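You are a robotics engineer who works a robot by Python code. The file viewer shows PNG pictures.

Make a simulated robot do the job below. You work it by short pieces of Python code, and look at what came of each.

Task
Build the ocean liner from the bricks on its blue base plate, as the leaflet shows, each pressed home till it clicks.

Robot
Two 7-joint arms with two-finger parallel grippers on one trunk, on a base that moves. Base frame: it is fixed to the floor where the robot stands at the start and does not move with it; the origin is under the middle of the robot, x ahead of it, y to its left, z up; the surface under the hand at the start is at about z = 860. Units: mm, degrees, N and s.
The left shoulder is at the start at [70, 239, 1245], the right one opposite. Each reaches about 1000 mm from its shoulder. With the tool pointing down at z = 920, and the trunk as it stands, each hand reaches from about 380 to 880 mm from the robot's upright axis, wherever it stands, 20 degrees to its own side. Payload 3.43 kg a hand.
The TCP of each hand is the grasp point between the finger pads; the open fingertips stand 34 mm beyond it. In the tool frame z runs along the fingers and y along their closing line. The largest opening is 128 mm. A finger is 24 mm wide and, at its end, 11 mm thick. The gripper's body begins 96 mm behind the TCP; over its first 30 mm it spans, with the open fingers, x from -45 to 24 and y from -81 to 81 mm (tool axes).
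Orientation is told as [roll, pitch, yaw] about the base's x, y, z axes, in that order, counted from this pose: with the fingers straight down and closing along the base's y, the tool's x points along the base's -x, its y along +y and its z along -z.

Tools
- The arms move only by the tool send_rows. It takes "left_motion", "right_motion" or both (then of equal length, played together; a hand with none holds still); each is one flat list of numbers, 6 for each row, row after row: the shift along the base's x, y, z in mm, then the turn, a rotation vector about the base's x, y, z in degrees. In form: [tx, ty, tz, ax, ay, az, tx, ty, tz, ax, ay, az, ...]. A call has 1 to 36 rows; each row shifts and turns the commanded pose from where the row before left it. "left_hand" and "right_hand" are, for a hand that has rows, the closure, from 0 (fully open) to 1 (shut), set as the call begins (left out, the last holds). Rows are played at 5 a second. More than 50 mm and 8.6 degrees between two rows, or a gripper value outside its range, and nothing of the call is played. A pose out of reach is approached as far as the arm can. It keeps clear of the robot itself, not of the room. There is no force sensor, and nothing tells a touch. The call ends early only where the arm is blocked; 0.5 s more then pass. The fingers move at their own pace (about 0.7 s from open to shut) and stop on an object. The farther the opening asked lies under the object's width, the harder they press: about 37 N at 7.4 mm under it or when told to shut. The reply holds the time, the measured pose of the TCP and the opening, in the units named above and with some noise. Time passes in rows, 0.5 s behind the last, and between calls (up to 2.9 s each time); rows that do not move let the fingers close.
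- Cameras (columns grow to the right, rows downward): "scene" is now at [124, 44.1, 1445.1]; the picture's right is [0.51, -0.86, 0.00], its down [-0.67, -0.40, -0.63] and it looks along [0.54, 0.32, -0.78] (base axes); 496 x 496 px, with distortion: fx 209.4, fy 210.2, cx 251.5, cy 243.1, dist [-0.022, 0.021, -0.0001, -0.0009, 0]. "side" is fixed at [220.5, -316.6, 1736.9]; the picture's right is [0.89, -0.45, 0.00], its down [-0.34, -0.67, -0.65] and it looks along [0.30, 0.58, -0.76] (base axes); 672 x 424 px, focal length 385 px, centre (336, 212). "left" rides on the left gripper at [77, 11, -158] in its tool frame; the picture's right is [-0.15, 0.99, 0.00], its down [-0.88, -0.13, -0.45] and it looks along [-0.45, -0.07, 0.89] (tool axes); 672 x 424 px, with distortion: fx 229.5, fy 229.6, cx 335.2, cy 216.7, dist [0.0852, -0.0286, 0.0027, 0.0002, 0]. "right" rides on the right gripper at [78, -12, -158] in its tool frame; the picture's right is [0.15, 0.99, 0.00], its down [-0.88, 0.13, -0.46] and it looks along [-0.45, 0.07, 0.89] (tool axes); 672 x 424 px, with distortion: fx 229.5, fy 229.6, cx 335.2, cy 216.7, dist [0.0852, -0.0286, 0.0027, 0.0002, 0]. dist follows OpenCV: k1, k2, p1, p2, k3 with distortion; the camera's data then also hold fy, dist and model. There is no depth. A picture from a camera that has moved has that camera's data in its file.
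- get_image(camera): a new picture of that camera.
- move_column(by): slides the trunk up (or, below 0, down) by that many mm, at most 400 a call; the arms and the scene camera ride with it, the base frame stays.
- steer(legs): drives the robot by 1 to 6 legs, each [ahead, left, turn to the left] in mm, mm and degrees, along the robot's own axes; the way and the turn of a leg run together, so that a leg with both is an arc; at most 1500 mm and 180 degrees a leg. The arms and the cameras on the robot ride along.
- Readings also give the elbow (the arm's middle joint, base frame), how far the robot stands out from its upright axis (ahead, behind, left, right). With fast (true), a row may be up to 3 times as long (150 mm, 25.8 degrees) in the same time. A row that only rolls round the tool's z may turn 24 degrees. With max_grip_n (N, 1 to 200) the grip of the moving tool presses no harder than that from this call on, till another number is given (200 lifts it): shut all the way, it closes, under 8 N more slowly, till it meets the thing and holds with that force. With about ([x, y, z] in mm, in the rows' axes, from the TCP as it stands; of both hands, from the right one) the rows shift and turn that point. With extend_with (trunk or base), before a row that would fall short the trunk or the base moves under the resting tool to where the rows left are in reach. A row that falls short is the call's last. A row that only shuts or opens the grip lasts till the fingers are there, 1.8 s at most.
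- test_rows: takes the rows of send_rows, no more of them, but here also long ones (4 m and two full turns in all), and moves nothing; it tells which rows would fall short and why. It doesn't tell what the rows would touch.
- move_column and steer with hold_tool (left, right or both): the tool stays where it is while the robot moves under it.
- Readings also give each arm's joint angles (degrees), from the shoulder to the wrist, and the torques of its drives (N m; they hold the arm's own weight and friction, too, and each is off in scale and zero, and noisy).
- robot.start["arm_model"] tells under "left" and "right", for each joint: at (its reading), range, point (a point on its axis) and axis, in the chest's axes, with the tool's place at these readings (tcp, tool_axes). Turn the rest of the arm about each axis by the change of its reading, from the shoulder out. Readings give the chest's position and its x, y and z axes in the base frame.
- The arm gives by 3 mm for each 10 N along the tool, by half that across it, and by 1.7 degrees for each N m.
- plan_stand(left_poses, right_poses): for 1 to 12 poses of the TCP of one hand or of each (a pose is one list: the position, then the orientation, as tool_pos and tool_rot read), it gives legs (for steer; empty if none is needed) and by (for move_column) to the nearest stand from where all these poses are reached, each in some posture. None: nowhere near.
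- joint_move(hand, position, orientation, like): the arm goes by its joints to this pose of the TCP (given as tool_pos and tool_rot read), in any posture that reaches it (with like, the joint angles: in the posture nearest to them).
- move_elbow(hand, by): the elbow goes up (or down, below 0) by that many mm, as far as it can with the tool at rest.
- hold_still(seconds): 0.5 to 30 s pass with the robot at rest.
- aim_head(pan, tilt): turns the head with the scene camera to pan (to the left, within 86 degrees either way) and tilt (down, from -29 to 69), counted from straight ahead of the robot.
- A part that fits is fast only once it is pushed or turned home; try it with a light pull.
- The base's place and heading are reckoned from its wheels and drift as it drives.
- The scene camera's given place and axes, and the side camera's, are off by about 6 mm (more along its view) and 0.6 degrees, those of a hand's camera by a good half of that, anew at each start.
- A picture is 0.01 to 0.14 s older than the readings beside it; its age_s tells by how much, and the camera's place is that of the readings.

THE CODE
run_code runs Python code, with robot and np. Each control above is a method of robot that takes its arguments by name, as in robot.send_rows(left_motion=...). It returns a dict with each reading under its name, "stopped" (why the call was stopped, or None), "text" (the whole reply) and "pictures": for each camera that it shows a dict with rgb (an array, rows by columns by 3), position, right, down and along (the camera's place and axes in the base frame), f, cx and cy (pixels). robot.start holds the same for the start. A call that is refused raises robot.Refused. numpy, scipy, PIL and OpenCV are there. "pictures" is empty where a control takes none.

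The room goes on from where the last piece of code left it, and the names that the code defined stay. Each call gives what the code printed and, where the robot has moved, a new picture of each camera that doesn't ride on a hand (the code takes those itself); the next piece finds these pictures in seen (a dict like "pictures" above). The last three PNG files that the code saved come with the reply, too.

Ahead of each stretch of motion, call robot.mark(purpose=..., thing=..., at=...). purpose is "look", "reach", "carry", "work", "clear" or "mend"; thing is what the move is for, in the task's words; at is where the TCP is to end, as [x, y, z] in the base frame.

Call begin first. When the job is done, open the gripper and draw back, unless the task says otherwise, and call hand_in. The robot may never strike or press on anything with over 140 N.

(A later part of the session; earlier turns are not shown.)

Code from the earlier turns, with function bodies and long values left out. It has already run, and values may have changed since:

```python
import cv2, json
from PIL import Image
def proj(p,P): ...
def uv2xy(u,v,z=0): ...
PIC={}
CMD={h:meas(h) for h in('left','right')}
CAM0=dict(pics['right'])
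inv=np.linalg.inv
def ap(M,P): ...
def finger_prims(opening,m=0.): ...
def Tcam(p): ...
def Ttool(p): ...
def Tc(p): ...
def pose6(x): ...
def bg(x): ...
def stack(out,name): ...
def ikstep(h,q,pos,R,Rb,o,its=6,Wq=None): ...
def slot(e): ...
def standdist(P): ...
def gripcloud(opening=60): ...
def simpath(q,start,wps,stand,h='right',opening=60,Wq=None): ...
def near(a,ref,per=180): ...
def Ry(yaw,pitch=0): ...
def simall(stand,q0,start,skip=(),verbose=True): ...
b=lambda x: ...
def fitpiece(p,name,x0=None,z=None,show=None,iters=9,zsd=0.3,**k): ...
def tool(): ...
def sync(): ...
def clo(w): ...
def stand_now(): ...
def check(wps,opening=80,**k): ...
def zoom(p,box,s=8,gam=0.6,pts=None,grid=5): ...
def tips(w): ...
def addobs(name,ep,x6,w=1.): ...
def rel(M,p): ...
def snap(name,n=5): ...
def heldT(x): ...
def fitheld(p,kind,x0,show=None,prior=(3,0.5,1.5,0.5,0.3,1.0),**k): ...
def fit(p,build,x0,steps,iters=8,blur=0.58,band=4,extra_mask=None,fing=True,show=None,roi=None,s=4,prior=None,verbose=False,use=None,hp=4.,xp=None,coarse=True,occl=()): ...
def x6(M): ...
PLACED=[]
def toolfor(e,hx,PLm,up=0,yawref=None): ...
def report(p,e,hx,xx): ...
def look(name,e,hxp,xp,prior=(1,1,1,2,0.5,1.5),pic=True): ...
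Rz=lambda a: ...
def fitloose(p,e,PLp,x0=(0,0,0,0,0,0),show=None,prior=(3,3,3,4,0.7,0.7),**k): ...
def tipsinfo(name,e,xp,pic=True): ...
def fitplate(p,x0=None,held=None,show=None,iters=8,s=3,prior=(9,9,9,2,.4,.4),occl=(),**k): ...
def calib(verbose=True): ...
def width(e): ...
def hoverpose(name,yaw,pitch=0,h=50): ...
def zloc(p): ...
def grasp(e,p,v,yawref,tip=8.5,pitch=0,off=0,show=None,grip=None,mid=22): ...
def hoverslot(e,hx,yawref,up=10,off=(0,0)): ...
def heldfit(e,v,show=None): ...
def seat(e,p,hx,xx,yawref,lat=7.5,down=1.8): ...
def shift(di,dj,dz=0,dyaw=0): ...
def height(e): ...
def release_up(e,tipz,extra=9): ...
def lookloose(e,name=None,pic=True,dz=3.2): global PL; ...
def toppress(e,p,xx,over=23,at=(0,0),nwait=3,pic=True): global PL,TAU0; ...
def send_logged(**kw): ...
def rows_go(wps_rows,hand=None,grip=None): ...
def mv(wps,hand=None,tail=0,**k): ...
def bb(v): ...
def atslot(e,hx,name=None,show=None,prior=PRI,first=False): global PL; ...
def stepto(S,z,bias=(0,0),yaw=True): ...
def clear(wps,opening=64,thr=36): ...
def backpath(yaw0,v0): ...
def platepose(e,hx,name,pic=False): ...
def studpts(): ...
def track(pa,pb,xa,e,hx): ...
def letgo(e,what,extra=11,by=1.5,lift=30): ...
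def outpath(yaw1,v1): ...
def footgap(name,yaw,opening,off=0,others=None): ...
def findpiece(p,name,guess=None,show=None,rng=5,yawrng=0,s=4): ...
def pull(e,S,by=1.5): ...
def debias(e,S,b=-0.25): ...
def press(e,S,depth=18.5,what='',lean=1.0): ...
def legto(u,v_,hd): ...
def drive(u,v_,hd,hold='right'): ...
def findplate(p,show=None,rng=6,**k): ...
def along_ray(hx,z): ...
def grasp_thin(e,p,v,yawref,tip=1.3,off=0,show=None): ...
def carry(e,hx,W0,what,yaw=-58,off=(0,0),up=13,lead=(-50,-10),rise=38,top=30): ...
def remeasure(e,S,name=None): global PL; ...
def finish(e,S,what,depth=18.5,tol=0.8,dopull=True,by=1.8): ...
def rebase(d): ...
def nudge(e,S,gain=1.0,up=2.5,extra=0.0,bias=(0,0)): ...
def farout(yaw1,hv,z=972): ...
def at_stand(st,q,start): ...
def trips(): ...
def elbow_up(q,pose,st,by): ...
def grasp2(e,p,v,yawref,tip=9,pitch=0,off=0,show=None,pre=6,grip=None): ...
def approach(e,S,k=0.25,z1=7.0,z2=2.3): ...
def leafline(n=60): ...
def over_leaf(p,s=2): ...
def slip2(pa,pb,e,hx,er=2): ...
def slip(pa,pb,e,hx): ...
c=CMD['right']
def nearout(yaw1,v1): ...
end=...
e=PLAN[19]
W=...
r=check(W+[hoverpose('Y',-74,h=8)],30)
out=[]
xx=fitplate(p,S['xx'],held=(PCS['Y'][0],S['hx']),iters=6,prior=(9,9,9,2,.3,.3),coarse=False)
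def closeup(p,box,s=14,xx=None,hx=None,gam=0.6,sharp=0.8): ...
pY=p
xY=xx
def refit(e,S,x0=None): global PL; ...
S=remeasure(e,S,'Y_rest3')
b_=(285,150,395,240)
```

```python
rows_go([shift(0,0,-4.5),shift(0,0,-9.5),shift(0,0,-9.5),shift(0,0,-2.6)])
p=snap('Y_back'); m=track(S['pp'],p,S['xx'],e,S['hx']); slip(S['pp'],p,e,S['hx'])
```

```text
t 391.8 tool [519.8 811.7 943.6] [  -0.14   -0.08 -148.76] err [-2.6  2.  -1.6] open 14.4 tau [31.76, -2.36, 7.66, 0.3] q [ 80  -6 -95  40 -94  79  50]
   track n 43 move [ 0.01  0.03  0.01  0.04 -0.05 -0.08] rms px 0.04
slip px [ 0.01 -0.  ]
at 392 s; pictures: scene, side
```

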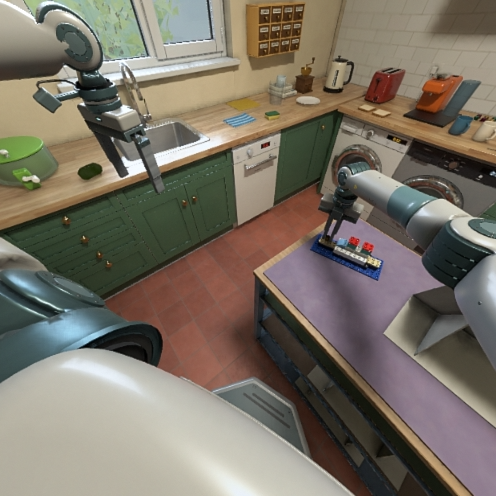

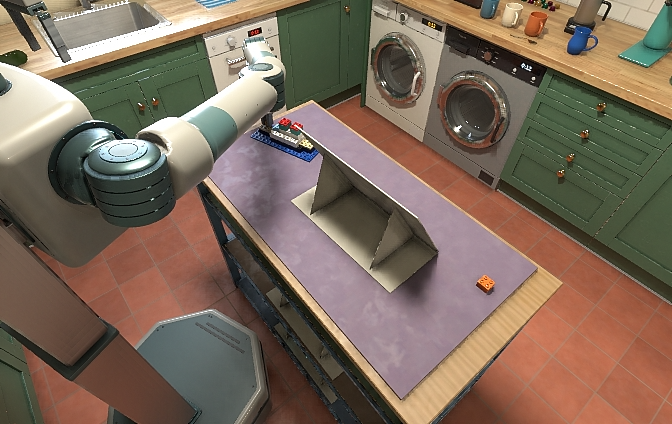

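```python
letgo(e,'yellow round piece',extra=10,by=0,lift=62)
c=CMD['right']; end=(uv2xy(655,610,1100),c[1])
robot.mark(purpose='clear',thing='finished ocean liner',at=list(np.round(end[0])))
W=[(c[0]+uv2xy(-10,-8,45),c[1]),end]; r=check(W,128); assert 'every row' in r['text']
mv(W,hand=0.0,tail=1)
p=snap('final',n=8); out=[]
xx=findplate(p,show=None); xx=fitplate(p,xx,show=out,iters=6,s=4,coarse=False); stack(out,'p1.png'); Image.fromarray(p['rgb']).save('p2.png')
```

```text
Traceback (most recent call last):
  File "code202", line 2, in <module>
    letgo(e,'yellow round piece',extra=10,by=0,lift=62)
    ~~~~~^^^^^^^^^^^^^^^^^^^^^^^^^^^^^^^^^^^^^^^^^^^^^^
  File "code69", line 6, in letgo
    rows_go([c,(c[0]+[0,0,6],c[1]),(c[0]+[0,0,lift],c[1])],hand=clo(width(e)+extra))
    ~~~~~~~^^^^^^^^^^^^^^^^^^^^^^^^^^^^^^^^^^^^^^^^^^^^^^^^^^^^^^^^^^^^^^^^^^^^^^^^^
  File "code55", line 13, in rows_go
    r=upd(send_logged(**kw))
          ~~~~~~~~~~~^^^^^^
  File "code55", line 5, in send_logged
    r=robot.send_rows(**kw); ROWS.append(dict(start=st,q0=q0,rows=np.array(kw['right_motion']).reshape(-1,6),t=r['time_s'],read=(r['right_tool_pos'],r['right_tool_rot']),q=r['right_joint angles'],impl=tool(),stand=stand_now())); return r
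Refused: row 3 steps farther than a row can; nothing moved
at 392 s; pictures: scene, side
```

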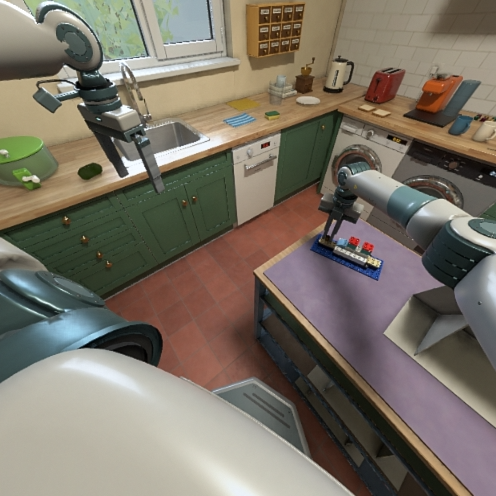

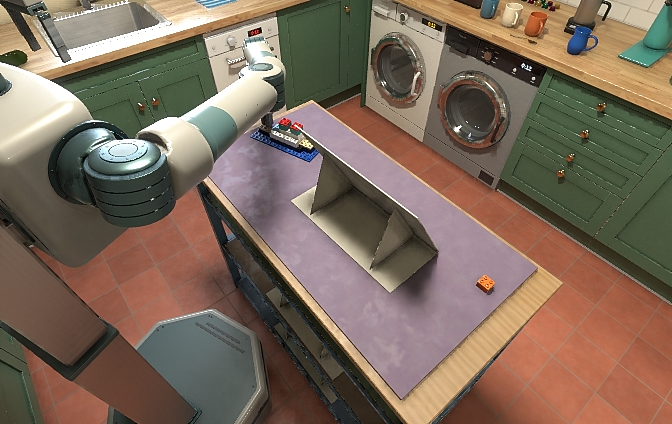

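```python
print([f[0] for f in PLACED]); c=CMD['right']
robot.mark(purpose='clear',thing='yellow round piece',at=list(np.round(c[0]+[0,0,66])))
rows_go([c,(c[0]+[0,0,6],c[1]),(c[0]+[0,0,32],c[1]),(c[0]+[0,0,66],c[1])],hand=clo(26))
c=CMD['right']; end=(uv2xy(655,610,1100),c[1])
robot.mark(purpose='clear',thing='finished ocean liner',at=list(np.round(end[0])))
W=[(c[0]+uv2xy(-10,-8,45),c[1]),end]; r=check(W,128); assert 'every row' in r['text']
mv(W,hand=0.0,tail=1)
p=snap('final',n=8); out=[]
xx=findplate(p,show=None); xx=fitplate(p,xx,show=out,iters=6,s=4,coarse=False); stack(out,'p1.png'); Image.fromarray(p['rgb']).save('p2.png')
```

```text
['K1', 'K2', 'K4', 'K5', 'K3', 'K6', 'T3', 'T4', 'Wb', 'Wc', 'La', 'Lb', 'Wa', 'W2', 'S', 'Ga', 'Gb', 'Ra', 'Rb', 'Y']
t 394.1 tool [ 522.9  811.8 1005.6] [   0.06   -0.09 -148.69] err [ 0.4  2.1 -5.6] open 26.3 tau [33.64, -3.64, 9.32, -0.03] q [ 84  -5 -94  44 -92  84  52]
sim [ 91.   8. -91.  72. -88.  90.  67.] {'err': np.float64(0.0), 'grip': 187, 'arm': 94, 'jm': (19, 2), 'n': 4, 'elb': array([ 591.,  278., 1336.])}
4 rows: every row is in reach
t 395.6 tool [ 492.2  751.4 1098.6] [   0.04    0.45 -148.74] err [-1.   4.5 -1.4] open 127.9 tau [32.37, -1.96, 13.52, 0.27] q [ 92   8 -91  72 -89  89  67]
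   elbow [ 585.  279. 1341.]
coarse -3.0 0.0
plate [559.425 731.506 868.22  121.449   0.183  -0.055] 24.1
plate [559.38  731.515 868.273 121.438   0.247  -0.083] 24.1
at 396 s; pictures: scene, side, p1.png, p2.png
```

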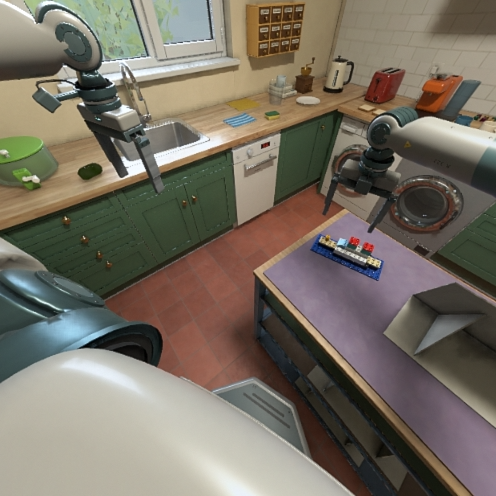

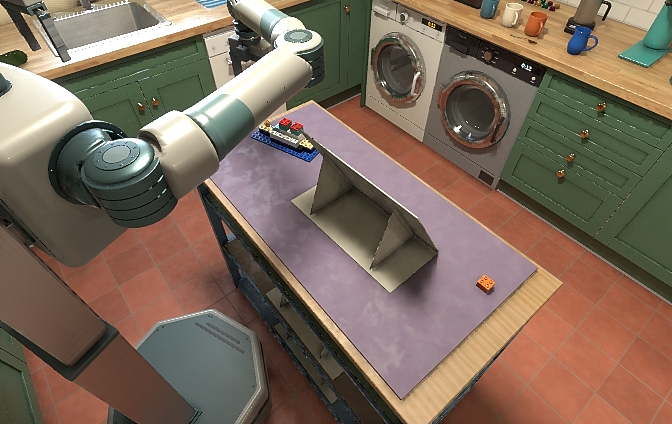

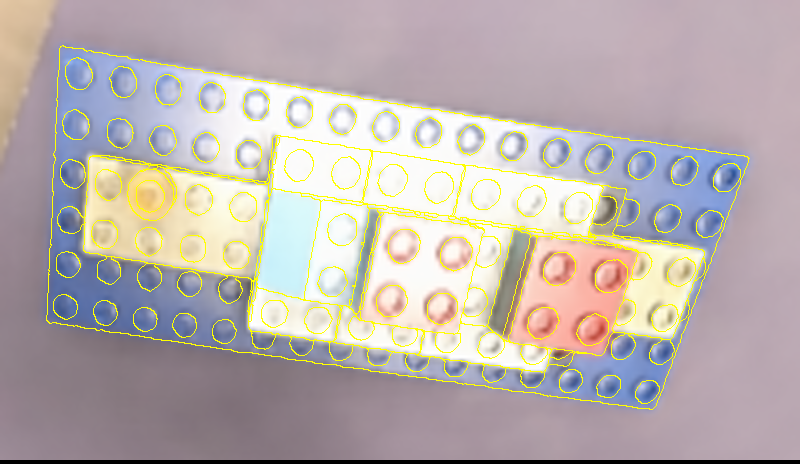

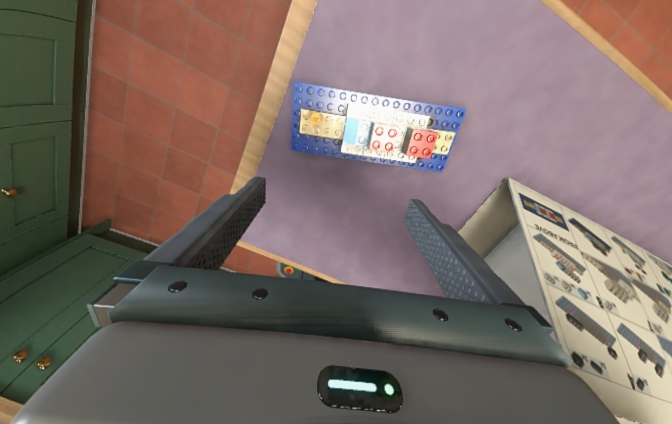

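```python
def avg(cam,n=8): return np.mean([robot.get_image(camera=cam)['pictures'][cam]['rgb'].astype(np.float32) for _ in range(n)],0)
sc=avg('scene'); sd=avg('side')
up=lambda a,s:cv2.resize(np.clip(a,0,255).astype(np.uint8),None,fx=s,fy=s,interpolation=cv2.INTER_CUBIC)
A=up(sc[225:290,300:392],10); B=up(sd[105:170,242:334],10)
Image.fromarray(np.concatenate([A,B],0)).save('p1.png')
gi,gj=np.meshgrid(np.arange(-140,140,0.25),np.arange(60,-60,-0.25)); P_=np.stack([gi,gj,np.full(gi.shape,40.)],-1).reshape(-1,3)
uv=proj(CAM0,ap(inv(Tc(p))@pose6(xx),P_)).reshape(*gi.shape,2).astype(np.float32)
top=np.clip(255*(cv2.remap(p['f32'],uv[...,0],uv[...,1],cv2.INTER_CUBIC).clip(0,255)/255)**1.6,0,255).astype(np.uint8)
lf=np.array(Image.open('leaf.png').convert('RGB').crop((1028,757,1347,894)).resize((1120,480),Image.BICUBIC))
Image.fromarray(np.concatenate([top,lf],0)).save('p2.png')
s0=PIC['side1']['rgb']
Image.fromarray(np.concatenate([up(s0[90:424,170:600],2),up(sd[90:424,170:600],2)],1)).save('p3.png')
```

```text
at 396 s; pictures: p1.png, p2.png, p3.png
```

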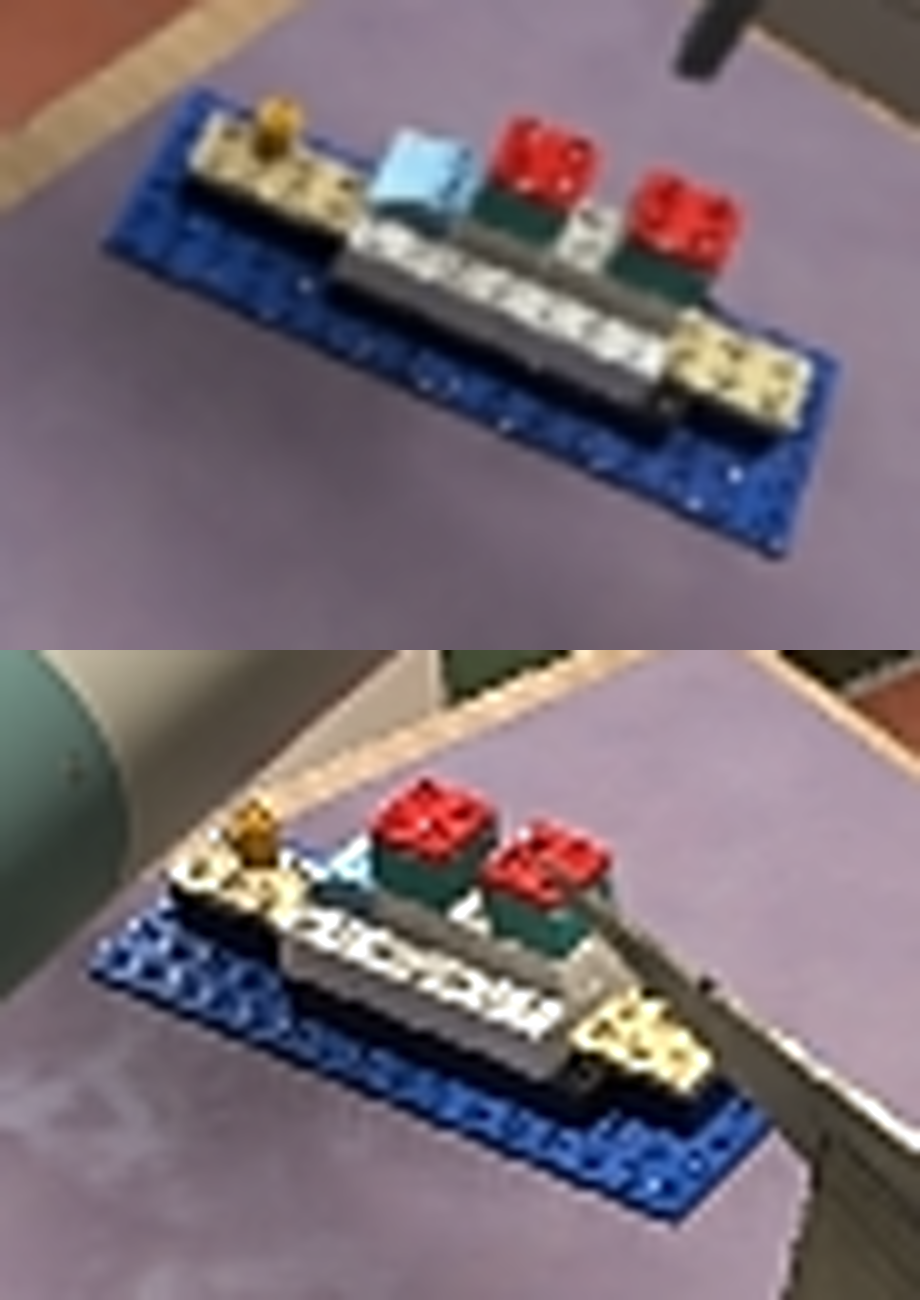

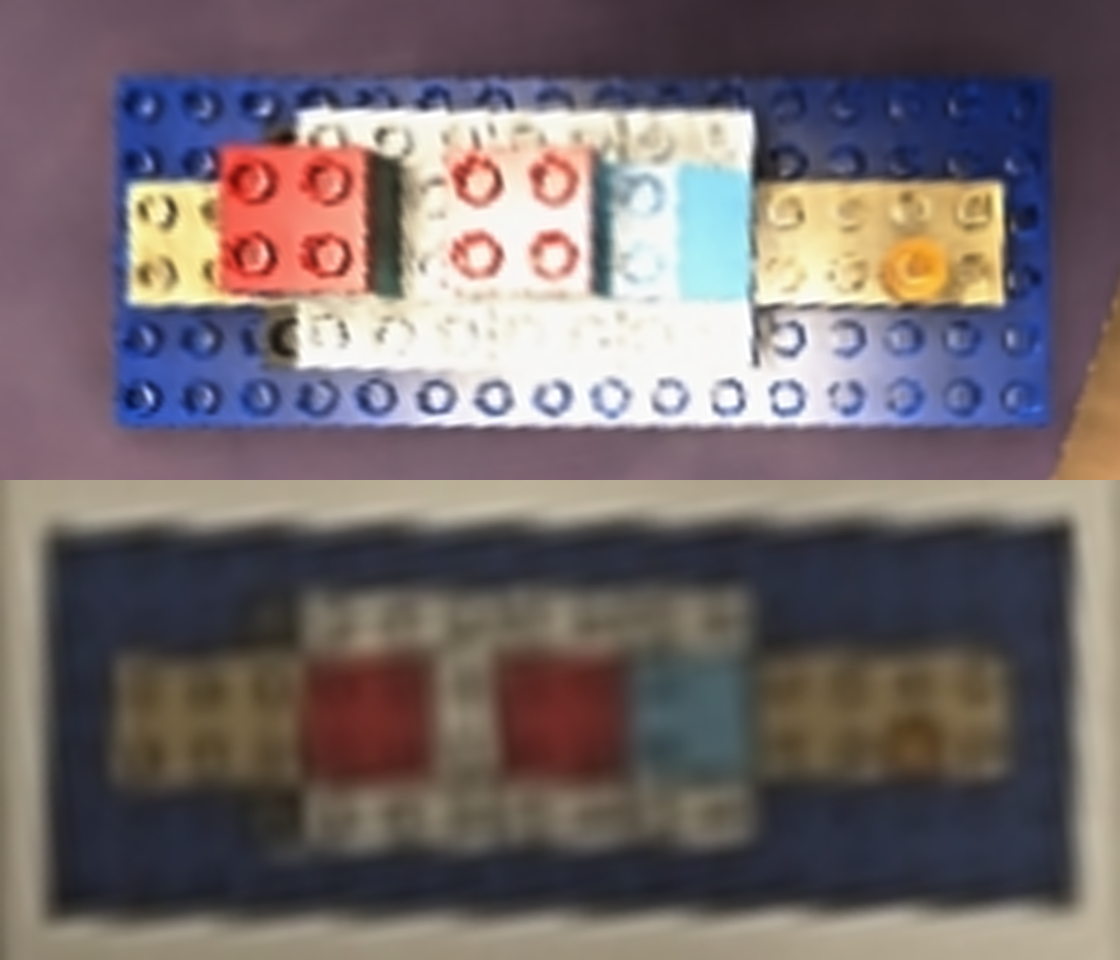

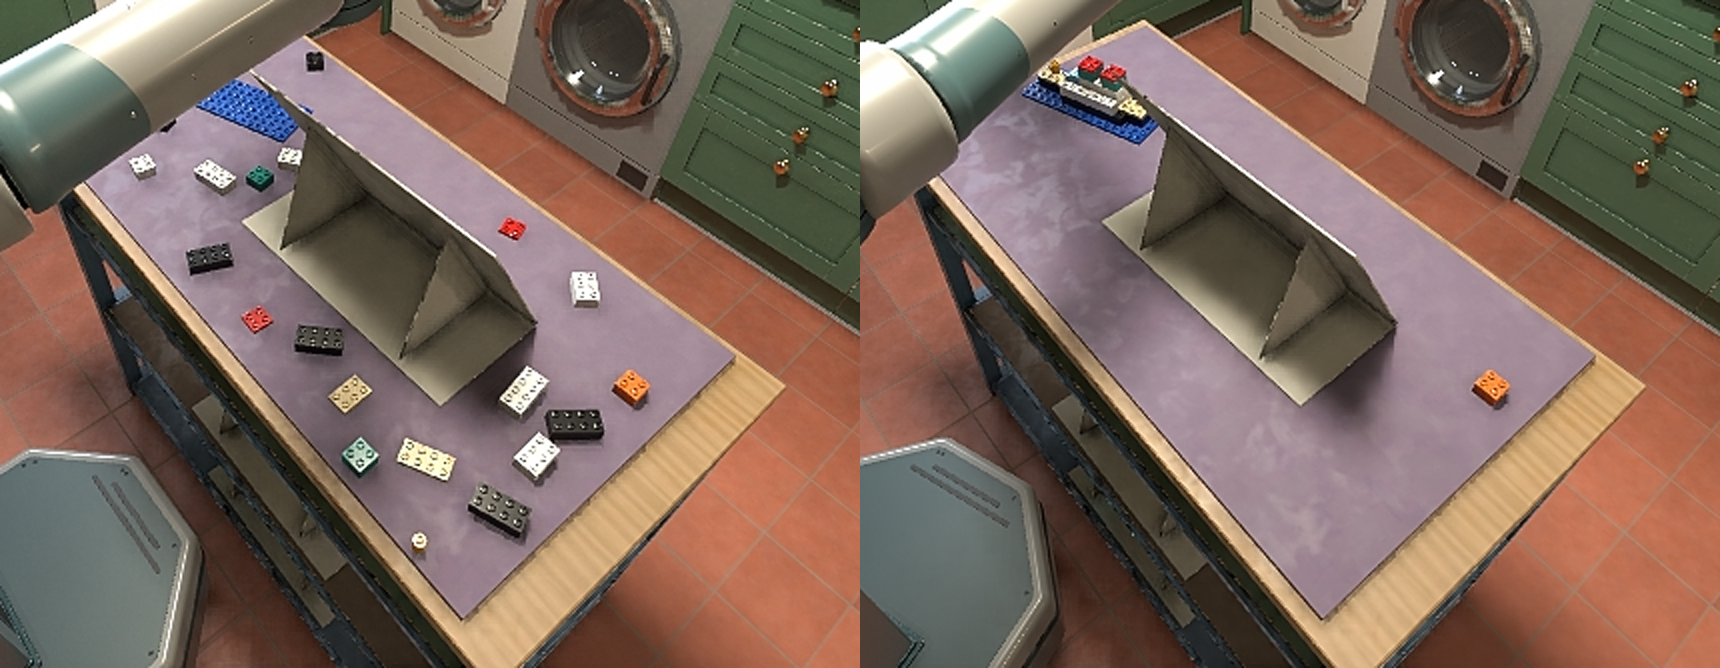

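Request:
hand_in()

```text
Handed in.
```

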